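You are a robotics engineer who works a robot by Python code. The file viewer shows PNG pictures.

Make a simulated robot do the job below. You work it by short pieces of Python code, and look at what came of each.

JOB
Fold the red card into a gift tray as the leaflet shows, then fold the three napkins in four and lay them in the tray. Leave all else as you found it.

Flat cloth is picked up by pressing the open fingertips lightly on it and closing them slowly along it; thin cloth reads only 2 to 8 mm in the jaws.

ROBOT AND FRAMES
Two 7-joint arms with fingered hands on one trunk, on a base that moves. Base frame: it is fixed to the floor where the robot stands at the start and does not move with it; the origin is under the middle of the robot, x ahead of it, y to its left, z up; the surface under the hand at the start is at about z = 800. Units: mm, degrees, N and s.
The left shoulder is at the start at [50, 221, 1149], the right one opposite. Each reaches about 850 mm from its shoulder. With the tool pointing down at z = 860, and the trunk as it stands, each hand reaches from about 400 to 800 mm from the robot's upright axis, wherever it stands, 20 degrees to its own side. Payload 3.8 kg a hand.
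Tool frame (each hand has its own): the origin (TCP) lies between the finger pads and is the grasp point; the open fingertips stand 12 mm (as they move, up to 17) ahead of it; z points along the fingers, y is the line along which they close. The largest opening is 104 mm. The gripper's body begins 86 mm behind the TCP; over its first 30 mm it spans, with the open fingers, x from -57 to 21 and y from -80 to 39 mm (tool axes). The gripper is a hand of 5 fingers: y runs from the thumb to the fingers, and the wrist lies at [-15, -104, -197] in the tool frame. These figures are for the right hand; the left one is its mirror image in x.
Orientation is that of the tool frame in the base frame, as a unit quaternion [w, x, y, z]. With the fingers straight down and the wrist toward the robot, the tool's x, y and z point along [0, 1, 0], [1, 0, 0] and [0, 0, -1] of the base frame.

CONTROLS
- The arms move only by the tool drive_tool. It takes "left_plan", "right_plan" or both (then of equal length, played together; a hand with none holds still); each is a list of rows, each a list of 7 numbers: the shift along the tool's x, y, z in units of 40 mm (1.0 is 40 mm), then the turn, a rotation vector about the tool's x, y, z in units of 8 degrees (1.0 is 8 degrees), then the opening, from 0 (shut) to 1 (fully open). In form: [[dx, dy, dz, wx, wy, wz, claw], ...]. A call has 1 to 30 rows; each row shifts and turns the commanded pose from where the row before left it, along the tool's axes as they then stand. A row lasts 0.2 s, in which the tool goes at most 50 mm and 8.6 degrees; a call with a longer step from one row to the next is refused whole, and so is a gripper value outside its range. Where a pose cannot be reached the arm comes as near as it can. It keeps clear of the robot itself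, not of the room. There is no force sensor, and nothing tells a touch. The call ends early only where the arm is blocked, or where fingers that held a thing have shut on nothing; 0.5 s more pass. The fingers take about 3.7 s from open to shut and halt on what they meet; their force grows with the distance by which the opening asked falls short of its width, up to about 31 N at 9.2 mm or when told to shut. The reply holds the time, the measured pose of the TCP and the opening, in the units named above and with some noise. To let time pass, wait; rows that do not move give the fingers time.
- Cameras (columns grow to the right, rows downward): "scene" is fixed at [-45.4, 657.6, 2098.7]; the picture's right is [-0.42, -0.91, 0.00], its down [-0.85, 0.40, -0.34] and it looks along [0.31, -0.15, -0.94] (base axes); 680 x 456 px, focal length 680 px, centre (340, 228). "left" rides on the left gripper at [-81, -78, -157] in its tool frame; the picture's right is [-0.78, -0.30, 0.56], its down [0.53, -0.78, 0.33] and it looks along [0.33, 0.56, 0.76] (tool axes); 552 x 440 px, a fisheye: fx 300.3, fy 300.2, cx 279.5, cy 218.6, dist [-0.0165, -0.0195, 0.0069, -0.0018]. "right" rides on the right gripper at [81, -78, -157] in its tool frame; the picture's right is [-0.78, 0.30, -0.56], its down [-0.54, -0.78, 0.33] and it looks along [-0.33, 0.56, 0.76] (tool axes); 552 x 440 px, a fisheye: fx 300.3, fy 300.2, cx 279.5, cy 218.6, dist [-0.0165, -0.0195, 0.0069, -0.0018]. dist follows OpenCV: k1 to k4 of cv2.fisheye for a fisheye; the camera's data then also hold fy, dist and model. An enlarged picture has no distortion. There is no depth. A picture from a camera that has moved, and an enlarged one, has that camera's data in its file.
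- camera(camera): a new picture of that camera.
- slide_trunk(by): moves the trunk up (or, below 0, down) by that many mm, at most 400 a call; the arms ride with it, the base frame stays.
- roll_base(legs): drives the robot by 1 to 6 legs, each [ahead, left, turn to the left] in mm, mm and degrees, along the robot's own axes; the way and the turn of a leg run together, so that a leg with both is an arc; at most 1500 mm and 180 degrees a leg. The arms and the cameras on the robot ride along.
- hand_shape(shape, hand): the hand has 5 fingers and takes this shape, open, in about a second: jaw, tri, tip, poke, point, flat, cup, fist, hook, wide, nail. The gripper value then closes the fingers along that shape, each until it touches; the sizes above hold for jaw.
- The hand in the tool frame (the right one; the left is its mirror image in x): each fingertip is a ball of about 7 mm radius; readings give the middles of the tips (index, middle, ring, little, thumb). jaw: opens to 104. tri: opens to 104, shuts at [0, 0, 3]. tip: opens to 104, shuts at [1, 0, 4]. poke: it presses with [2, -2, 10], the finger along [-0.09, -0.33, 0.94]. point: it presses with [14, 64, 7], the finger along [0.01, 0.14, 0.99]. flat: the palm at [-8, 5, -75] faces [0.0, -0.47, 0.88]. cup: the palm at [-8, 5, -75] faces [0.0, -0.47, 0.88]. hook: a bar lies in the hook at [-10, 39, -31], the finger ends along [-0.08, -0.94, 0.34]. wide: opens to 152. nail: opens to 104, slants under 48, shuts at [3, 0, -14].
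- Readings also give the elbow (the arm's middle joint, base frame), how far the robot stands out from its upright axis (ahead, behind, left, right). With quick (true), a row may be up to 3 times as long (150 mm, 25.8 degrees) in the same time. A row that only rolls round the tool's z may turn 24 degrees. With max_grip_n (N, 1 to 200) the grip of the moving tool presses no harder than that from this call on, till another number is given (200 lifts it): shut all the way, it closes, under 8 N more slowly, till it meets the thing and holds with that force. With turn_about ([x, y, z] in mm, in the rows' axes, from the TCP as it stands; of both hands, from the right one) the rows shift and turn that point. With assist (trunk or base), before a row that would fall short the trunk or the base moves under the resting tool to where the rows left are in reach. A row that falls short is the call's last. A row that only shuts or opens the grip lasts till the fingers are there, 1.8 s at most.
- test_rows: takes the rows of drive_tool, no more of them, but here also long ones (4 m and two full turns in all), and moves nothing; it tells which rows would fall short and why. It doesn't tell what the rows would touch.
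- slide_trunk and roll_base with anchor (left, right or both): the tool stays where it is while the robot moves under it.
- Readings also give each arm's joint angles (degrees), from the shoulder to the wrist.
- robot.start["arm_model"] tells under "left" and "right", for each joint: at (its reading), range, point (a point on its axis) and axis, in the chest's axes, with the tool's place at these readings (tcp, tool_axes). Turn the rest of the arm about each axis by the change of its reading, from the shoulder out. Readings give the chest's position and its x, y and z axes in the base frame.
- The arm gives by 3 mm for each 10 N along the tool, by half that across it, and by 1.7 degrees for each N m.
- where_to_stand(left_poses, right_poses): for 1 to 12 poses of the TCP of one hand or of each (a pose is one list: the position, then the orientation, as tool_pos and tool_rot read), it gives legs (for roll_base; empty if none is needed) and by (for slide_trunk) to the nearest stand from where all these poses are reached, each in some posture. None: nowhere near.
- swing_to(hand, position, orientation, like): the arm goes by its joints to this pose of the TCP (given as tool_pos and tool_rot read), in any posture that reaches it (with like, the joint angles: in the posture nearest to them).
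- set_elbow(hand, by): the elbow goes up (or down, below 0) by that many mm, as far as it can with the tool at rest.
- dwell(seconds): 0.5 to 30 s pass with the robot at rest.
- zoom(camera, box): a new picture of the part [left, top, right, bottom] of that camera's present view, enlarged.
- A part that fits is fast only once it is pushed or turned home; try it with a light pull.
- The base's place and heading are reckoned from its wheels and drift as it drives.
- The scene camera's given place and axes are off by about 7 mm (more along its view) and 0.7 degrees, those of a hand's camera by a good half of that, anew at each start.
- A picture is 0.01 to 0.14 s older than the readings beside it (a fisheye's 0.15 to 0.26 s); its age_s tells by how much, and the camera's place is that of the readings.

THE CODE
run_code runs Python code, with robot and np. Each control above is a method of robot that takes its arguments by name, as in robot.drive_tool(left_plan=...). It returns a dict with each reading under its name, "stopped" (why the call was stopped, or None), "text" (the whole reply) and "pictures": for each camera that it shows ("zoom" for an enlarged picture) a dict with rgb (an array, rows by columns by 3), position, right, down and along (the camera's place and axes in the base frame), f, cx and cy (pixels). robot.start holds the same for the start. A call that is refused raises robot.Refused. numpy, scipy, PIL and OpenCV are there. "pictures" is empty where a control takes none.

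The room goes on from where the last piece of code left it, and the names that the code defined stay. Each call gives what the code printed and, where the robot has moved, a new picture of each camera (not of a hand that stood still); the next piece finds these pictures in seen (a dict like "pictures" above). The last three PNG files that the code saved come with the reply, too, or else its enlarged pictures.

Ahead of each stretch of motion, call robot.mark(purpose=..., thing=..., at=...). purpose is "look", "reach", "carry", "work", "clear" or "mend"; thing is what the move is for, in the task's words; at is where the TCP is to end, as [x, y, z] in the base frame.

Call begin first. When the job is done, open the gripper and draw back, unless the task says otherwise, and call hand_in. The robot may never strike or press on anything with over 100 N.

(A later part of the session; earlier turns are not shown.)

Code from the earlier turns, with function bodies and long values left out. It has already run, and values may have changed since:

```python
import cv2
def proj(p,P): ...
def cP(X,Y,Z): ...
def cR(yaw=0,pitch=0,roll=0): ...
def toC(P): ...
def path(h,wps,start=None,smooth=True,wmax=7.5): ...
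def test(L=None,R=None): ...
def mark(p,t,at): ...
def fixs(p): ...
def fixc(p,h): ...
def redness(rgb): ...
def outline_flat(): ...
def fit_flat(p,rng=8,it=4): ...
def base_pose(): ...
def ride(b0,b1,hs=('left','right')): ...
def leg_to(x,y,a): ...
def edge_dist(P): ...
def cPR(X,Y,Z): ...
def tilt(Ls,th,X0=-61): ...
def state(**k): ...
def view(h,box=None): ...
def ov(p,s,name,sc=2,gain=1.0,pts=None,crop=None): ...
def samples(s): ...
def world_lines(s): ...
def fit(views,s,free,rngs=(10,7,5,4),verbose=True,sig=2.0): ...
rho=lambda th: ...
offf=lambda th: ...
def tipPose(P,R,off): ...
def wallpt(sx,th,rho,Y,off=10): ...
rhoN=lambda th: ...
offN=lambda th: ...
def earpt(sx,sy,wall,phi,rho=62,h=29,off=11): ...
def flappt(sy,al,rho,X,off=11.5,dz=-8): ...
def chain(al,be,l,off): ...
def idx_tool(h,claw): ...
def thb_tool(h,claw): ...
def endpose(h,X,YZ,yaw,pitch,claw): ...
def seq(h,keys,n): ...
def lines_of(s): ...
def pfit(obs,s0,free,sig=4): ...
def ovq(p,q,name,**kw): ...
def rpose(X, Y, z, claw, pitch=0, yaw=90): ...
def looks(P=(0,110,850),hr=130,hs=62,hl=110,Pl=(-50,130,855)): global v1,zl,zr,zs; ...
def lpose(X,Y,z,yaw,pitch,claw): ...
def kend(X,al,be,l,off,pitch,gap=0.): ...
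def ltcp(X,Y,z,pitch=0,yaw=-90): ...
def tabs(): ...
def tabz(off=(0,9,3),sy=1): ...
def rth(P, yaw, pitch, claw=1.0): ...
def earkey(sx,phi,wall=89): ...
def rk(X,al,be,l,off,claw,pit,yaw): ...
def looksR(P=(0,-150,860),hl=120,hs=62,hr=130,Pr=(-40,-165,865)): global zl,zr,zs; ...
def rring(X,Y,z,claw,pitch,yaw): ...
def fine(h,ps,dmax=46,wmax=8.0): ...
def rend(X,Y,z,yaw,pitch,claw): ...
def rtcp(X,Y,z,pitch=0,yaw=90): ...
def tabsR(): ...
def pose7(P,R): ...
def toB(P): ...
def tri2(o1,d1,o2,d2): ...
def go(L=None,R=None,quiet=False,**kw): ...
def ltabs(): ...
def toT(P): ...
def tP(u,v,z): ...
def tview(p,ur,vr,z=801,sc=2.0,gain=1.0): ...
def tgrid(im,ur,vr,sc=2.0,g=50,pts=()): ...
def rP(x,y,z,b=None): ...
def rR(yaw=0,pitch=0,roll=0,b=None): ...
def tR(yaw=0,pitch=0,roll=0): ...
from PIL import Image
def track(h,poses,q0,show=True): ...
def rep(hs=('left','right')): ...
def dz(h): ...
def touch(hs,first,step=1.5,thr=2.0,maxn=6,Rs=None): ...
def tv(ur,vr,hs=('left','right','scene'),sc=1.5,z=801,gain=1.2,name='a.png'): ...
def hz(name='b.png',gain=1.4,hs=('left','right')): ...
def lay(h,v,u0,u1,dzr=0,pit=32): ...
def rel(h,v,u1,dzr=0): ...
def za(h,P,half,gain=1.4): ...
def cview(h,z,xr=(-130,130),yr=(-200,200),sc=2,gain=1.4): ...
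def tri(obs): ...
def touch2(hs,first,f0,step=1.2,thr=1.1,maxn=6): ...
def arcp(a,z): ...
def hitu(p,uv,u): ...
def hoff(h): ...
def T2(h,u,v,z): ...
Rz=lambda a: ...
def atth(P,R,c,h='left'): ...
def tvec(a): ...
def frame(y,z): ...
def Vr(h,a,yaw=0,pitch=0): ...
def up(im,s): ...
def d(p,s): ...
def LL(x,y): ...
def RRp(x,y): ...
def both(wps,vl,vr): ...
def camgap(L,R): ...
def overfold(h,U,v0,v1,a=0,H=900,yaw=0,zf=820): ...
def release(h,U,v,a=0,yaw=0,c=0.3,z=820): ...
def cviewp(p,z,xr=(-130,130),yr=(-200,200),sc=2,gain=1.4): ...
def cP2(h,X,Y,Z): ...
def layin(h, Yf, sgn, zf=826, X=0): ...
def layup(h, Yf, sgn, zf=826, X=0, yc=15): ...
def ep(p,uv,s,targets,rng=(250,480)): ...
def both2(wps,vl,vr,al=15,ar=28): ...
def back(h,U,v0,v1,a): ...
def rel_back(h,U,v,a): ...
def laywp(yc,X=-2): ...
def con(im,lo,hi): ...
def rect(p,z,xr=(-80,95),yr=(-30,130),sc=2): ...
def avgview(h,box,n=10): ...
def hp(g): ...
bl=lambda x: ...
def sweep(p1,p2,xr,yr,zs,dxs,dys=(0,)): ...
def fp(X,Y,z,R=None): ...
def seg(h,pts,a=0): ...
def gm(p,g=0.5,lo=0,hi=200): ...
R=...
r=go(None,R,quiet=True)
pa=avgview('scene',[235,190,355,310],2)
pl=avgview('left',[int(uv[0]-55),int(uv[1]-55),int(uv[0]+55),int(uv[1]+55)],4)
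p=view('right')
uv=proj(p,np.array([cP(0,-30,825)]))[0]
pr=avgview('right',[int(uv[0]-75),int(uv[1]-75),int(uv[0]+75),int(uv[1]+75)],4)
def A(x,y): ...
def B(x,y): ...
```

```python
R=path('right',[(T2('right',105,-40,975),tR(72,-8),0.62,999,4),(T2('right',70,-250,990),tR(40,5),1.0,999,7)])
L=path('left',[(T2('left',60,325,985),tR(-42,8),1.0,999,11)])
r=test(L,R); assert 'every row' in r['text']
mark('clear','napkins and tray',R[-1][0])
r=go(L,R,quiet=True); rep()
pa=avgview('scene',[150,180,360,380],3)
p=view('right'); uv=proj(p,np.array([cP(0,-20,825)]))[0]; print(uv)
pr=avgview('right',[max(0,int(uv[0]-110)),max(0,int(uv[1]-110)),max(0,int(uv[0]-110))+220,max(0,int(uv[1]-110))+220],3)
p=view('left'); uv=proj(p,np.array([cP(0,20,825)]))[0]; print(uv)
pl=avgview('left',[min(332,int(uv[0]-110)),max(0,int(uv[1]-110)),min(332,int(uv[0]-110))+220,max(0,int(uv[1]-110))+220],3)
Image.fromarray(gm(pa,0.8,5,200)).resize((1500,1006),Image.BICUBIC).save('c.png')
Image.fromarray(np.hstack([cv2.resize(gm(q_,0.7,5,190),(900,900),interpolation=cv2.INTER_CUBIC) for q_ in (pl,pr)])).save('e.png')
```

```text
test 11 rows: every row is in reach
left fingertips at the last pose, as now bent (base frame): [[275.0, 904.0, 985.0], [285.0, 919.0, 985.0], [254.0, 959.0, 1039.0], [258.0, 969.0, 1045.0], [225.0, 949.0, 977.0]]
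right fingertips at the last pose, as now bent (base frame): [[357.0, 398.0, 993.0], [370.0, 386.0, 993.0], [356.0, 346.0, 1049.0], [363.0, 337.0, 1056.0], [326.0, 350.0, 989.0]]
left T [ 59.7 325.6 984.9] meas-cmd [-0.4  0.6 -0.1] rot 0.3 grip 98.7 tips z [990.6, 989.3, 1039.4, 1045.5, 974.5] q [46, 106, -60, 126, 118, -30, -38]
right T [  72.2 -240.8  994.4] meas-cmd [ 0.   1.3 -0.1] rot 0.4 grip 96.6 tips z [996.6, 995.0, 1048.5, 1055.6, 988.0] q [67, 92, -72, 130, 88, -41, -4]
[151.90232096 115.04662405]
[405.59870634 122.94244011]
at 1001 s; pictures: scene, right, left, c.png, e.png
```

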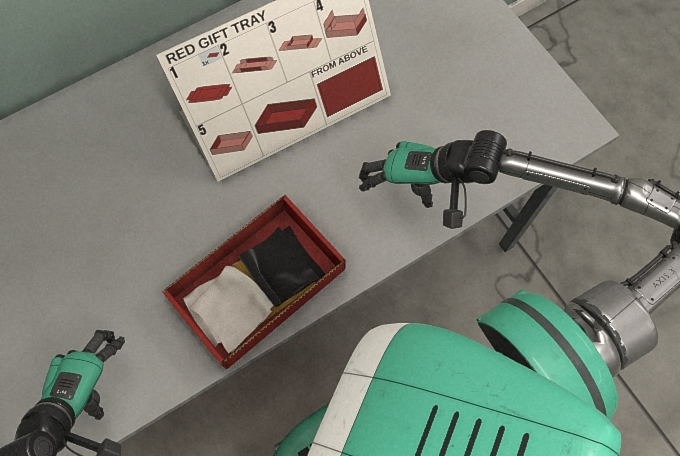

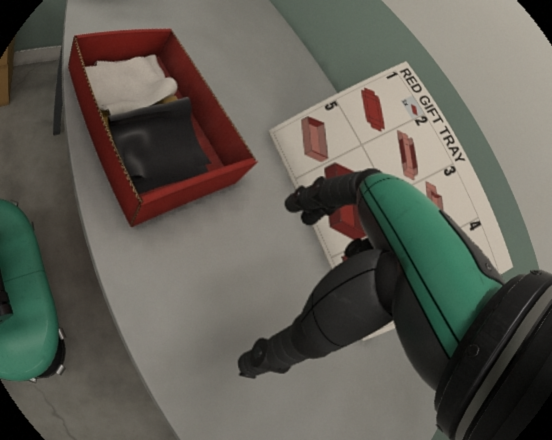

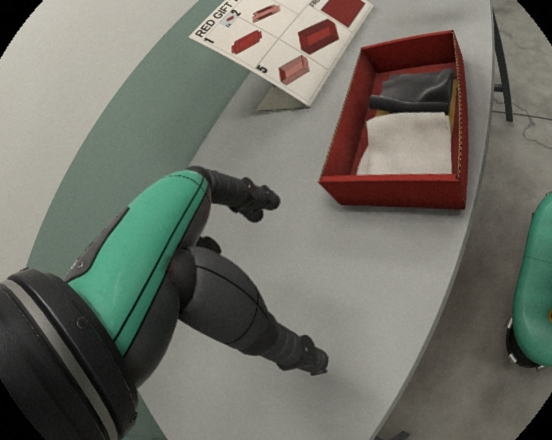

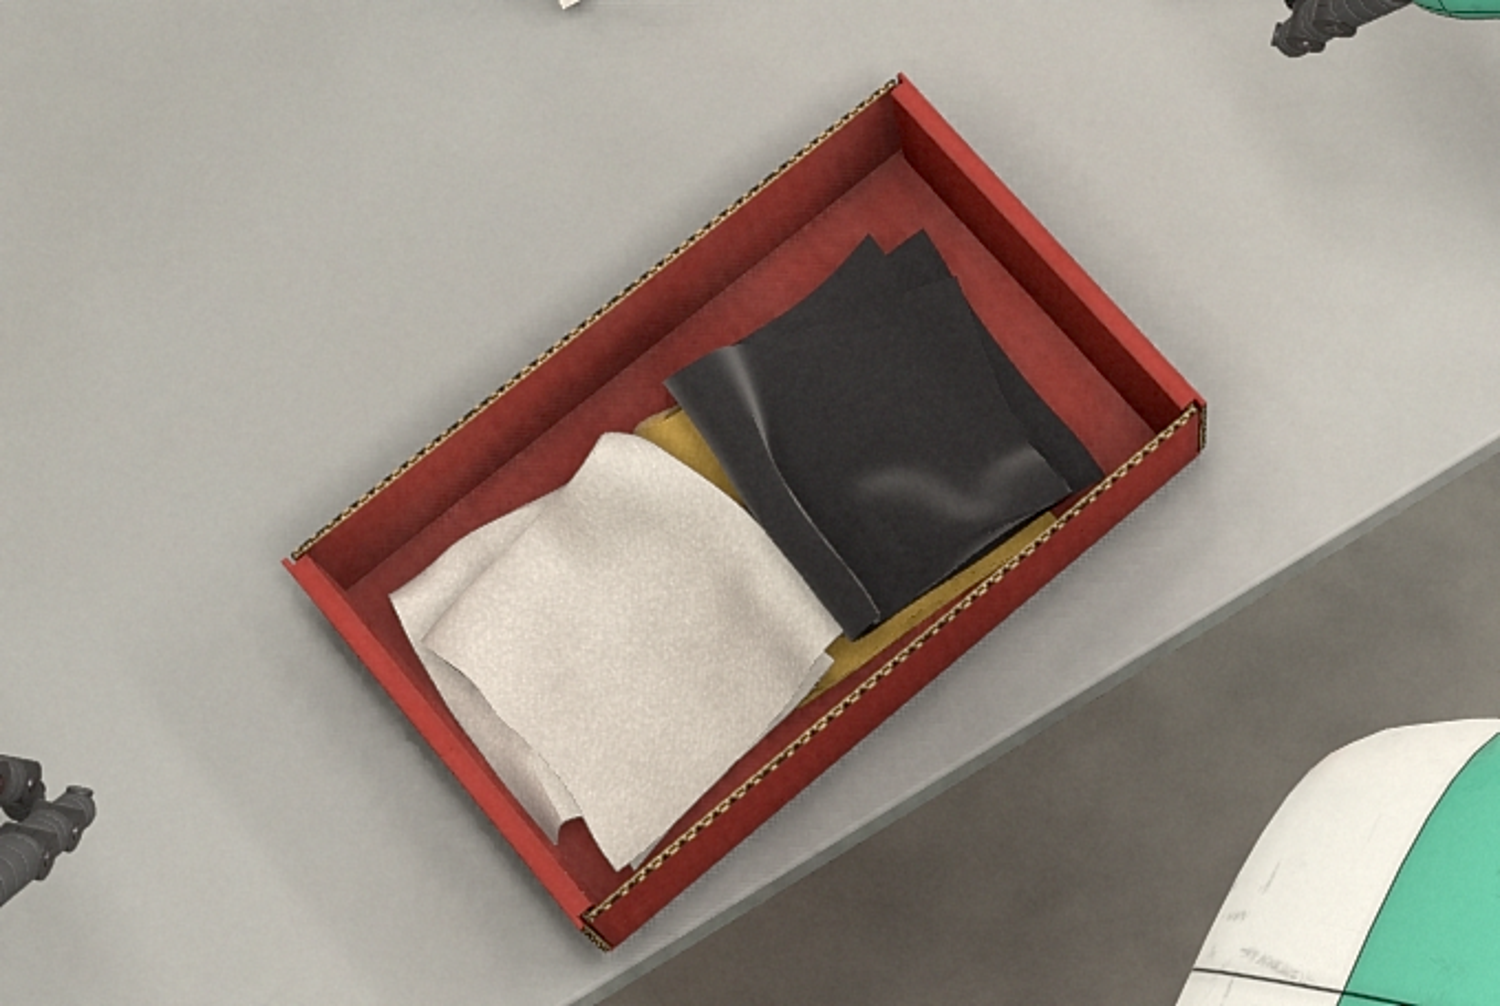

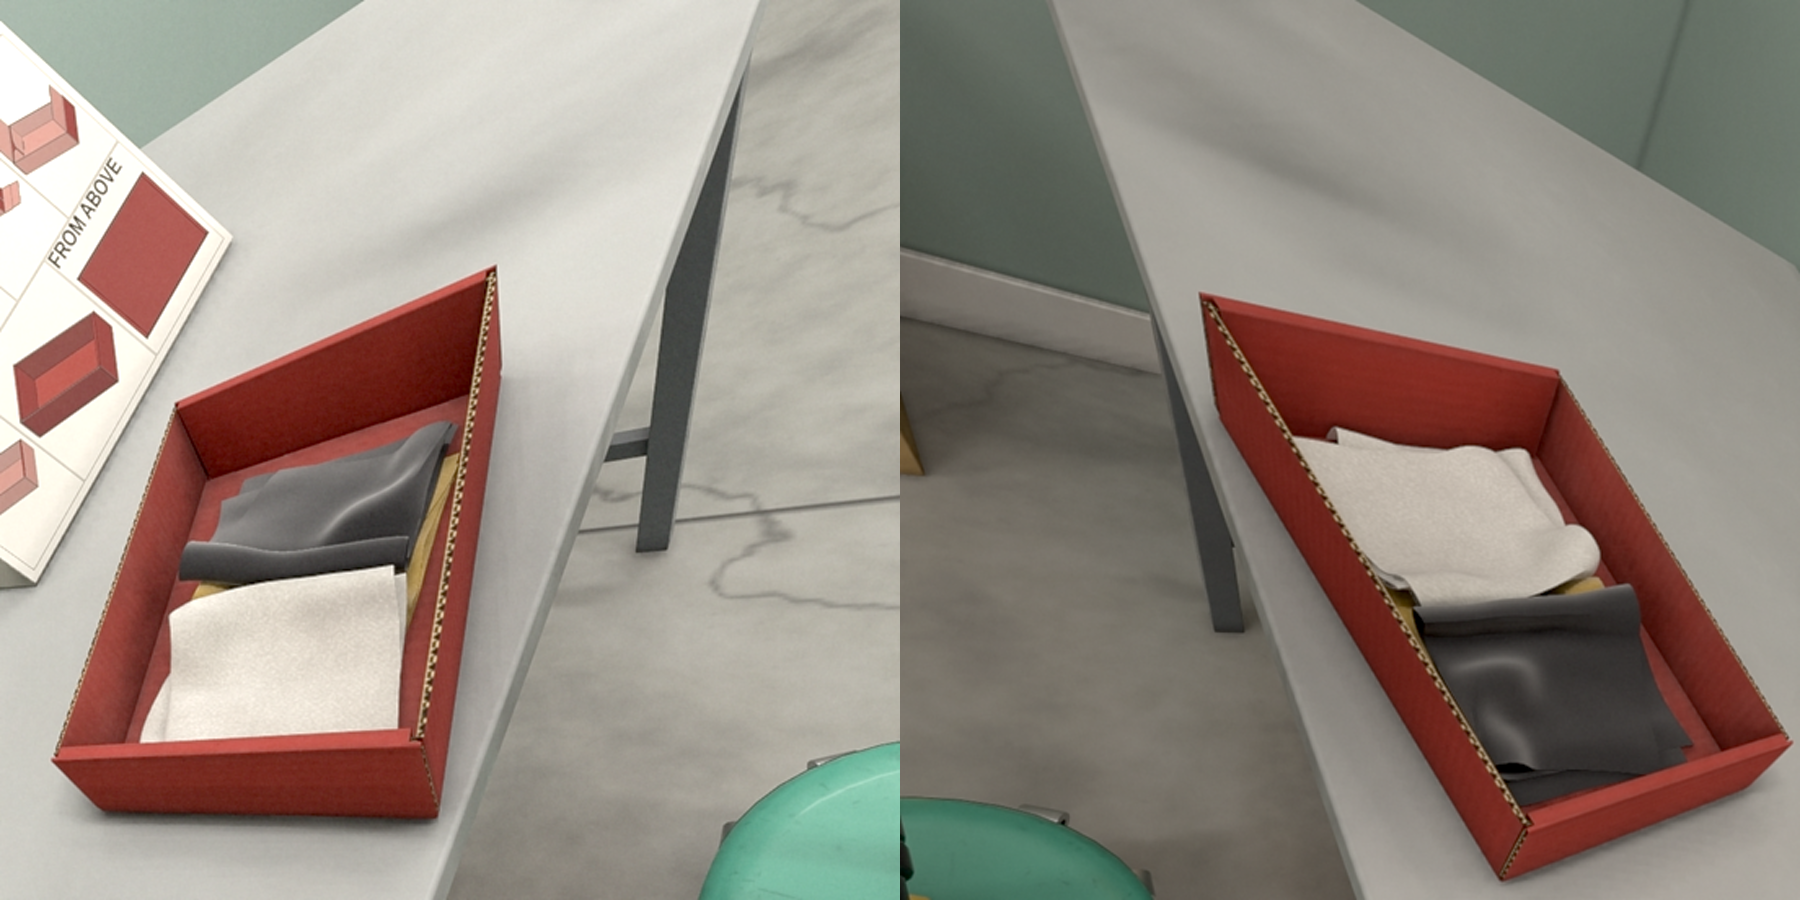

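```python
s0=robot.start['pictures']['scene']['rgb']; s1=view('scene')['rgb']
Image.fromarray(np.hstack([s0,s1])).resize((1904,638),Image.BICUBIC).save('c.png')
g0=cv2.cvtColor(np.asarray(s0,np.uint8),cv2.COLOR_RGB2GRAY)[0:170,160:385].astype(np.float32); g1=cv2.cvtColor(np.asarray(s1,np.uint8),cv2.COLOR_RGB2GRAY)[0:170,160:385].astype(np.float32)
print(cv2.phaseCorrelate(g0,g1))
```

```text
((0.4860930399800196, -0.01337174599640889), 0.9383711231843925)
at 1003 s; pictures: c.png
```

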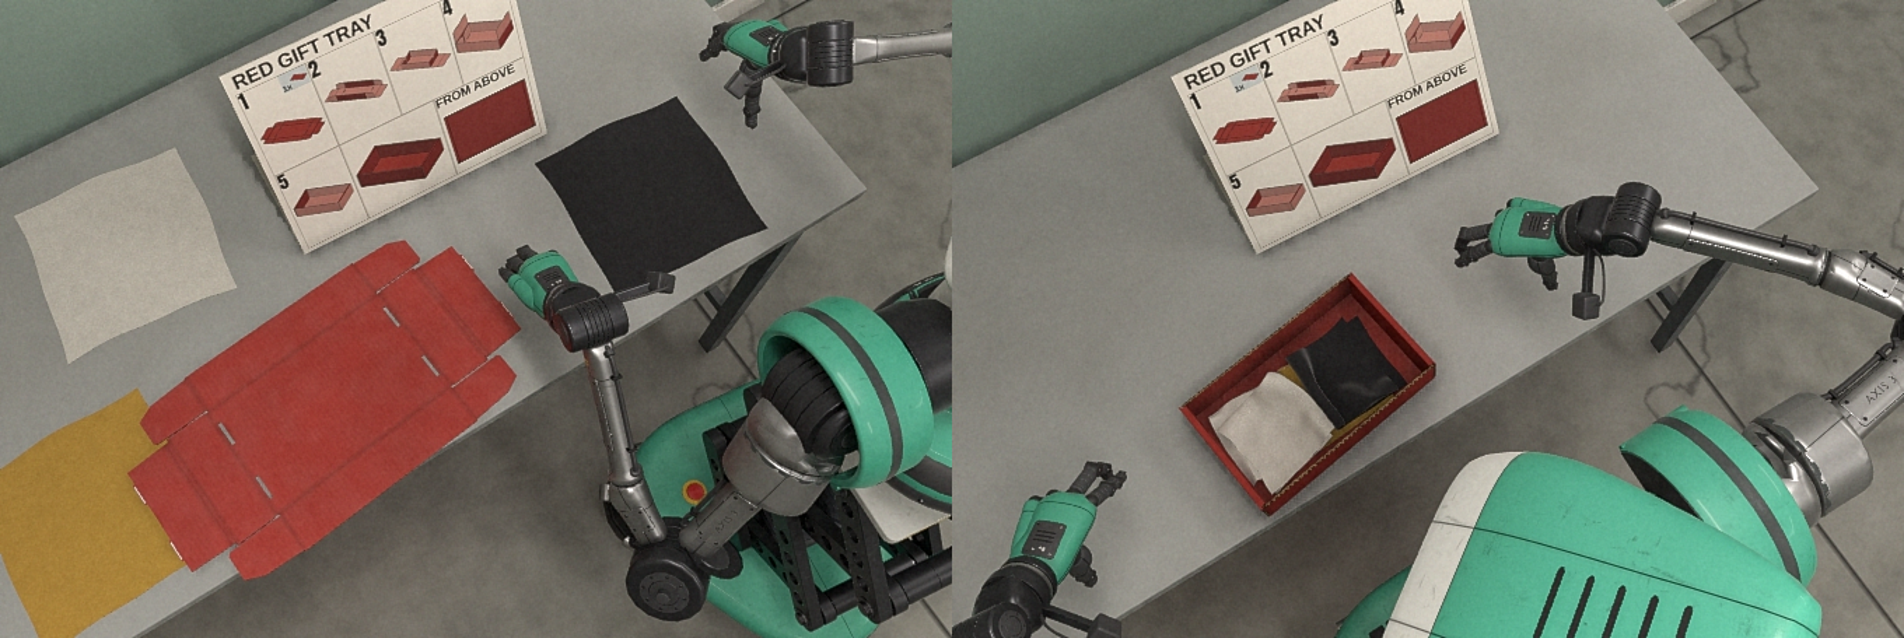

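Request:
hand_in()

```text
Handed in.
```

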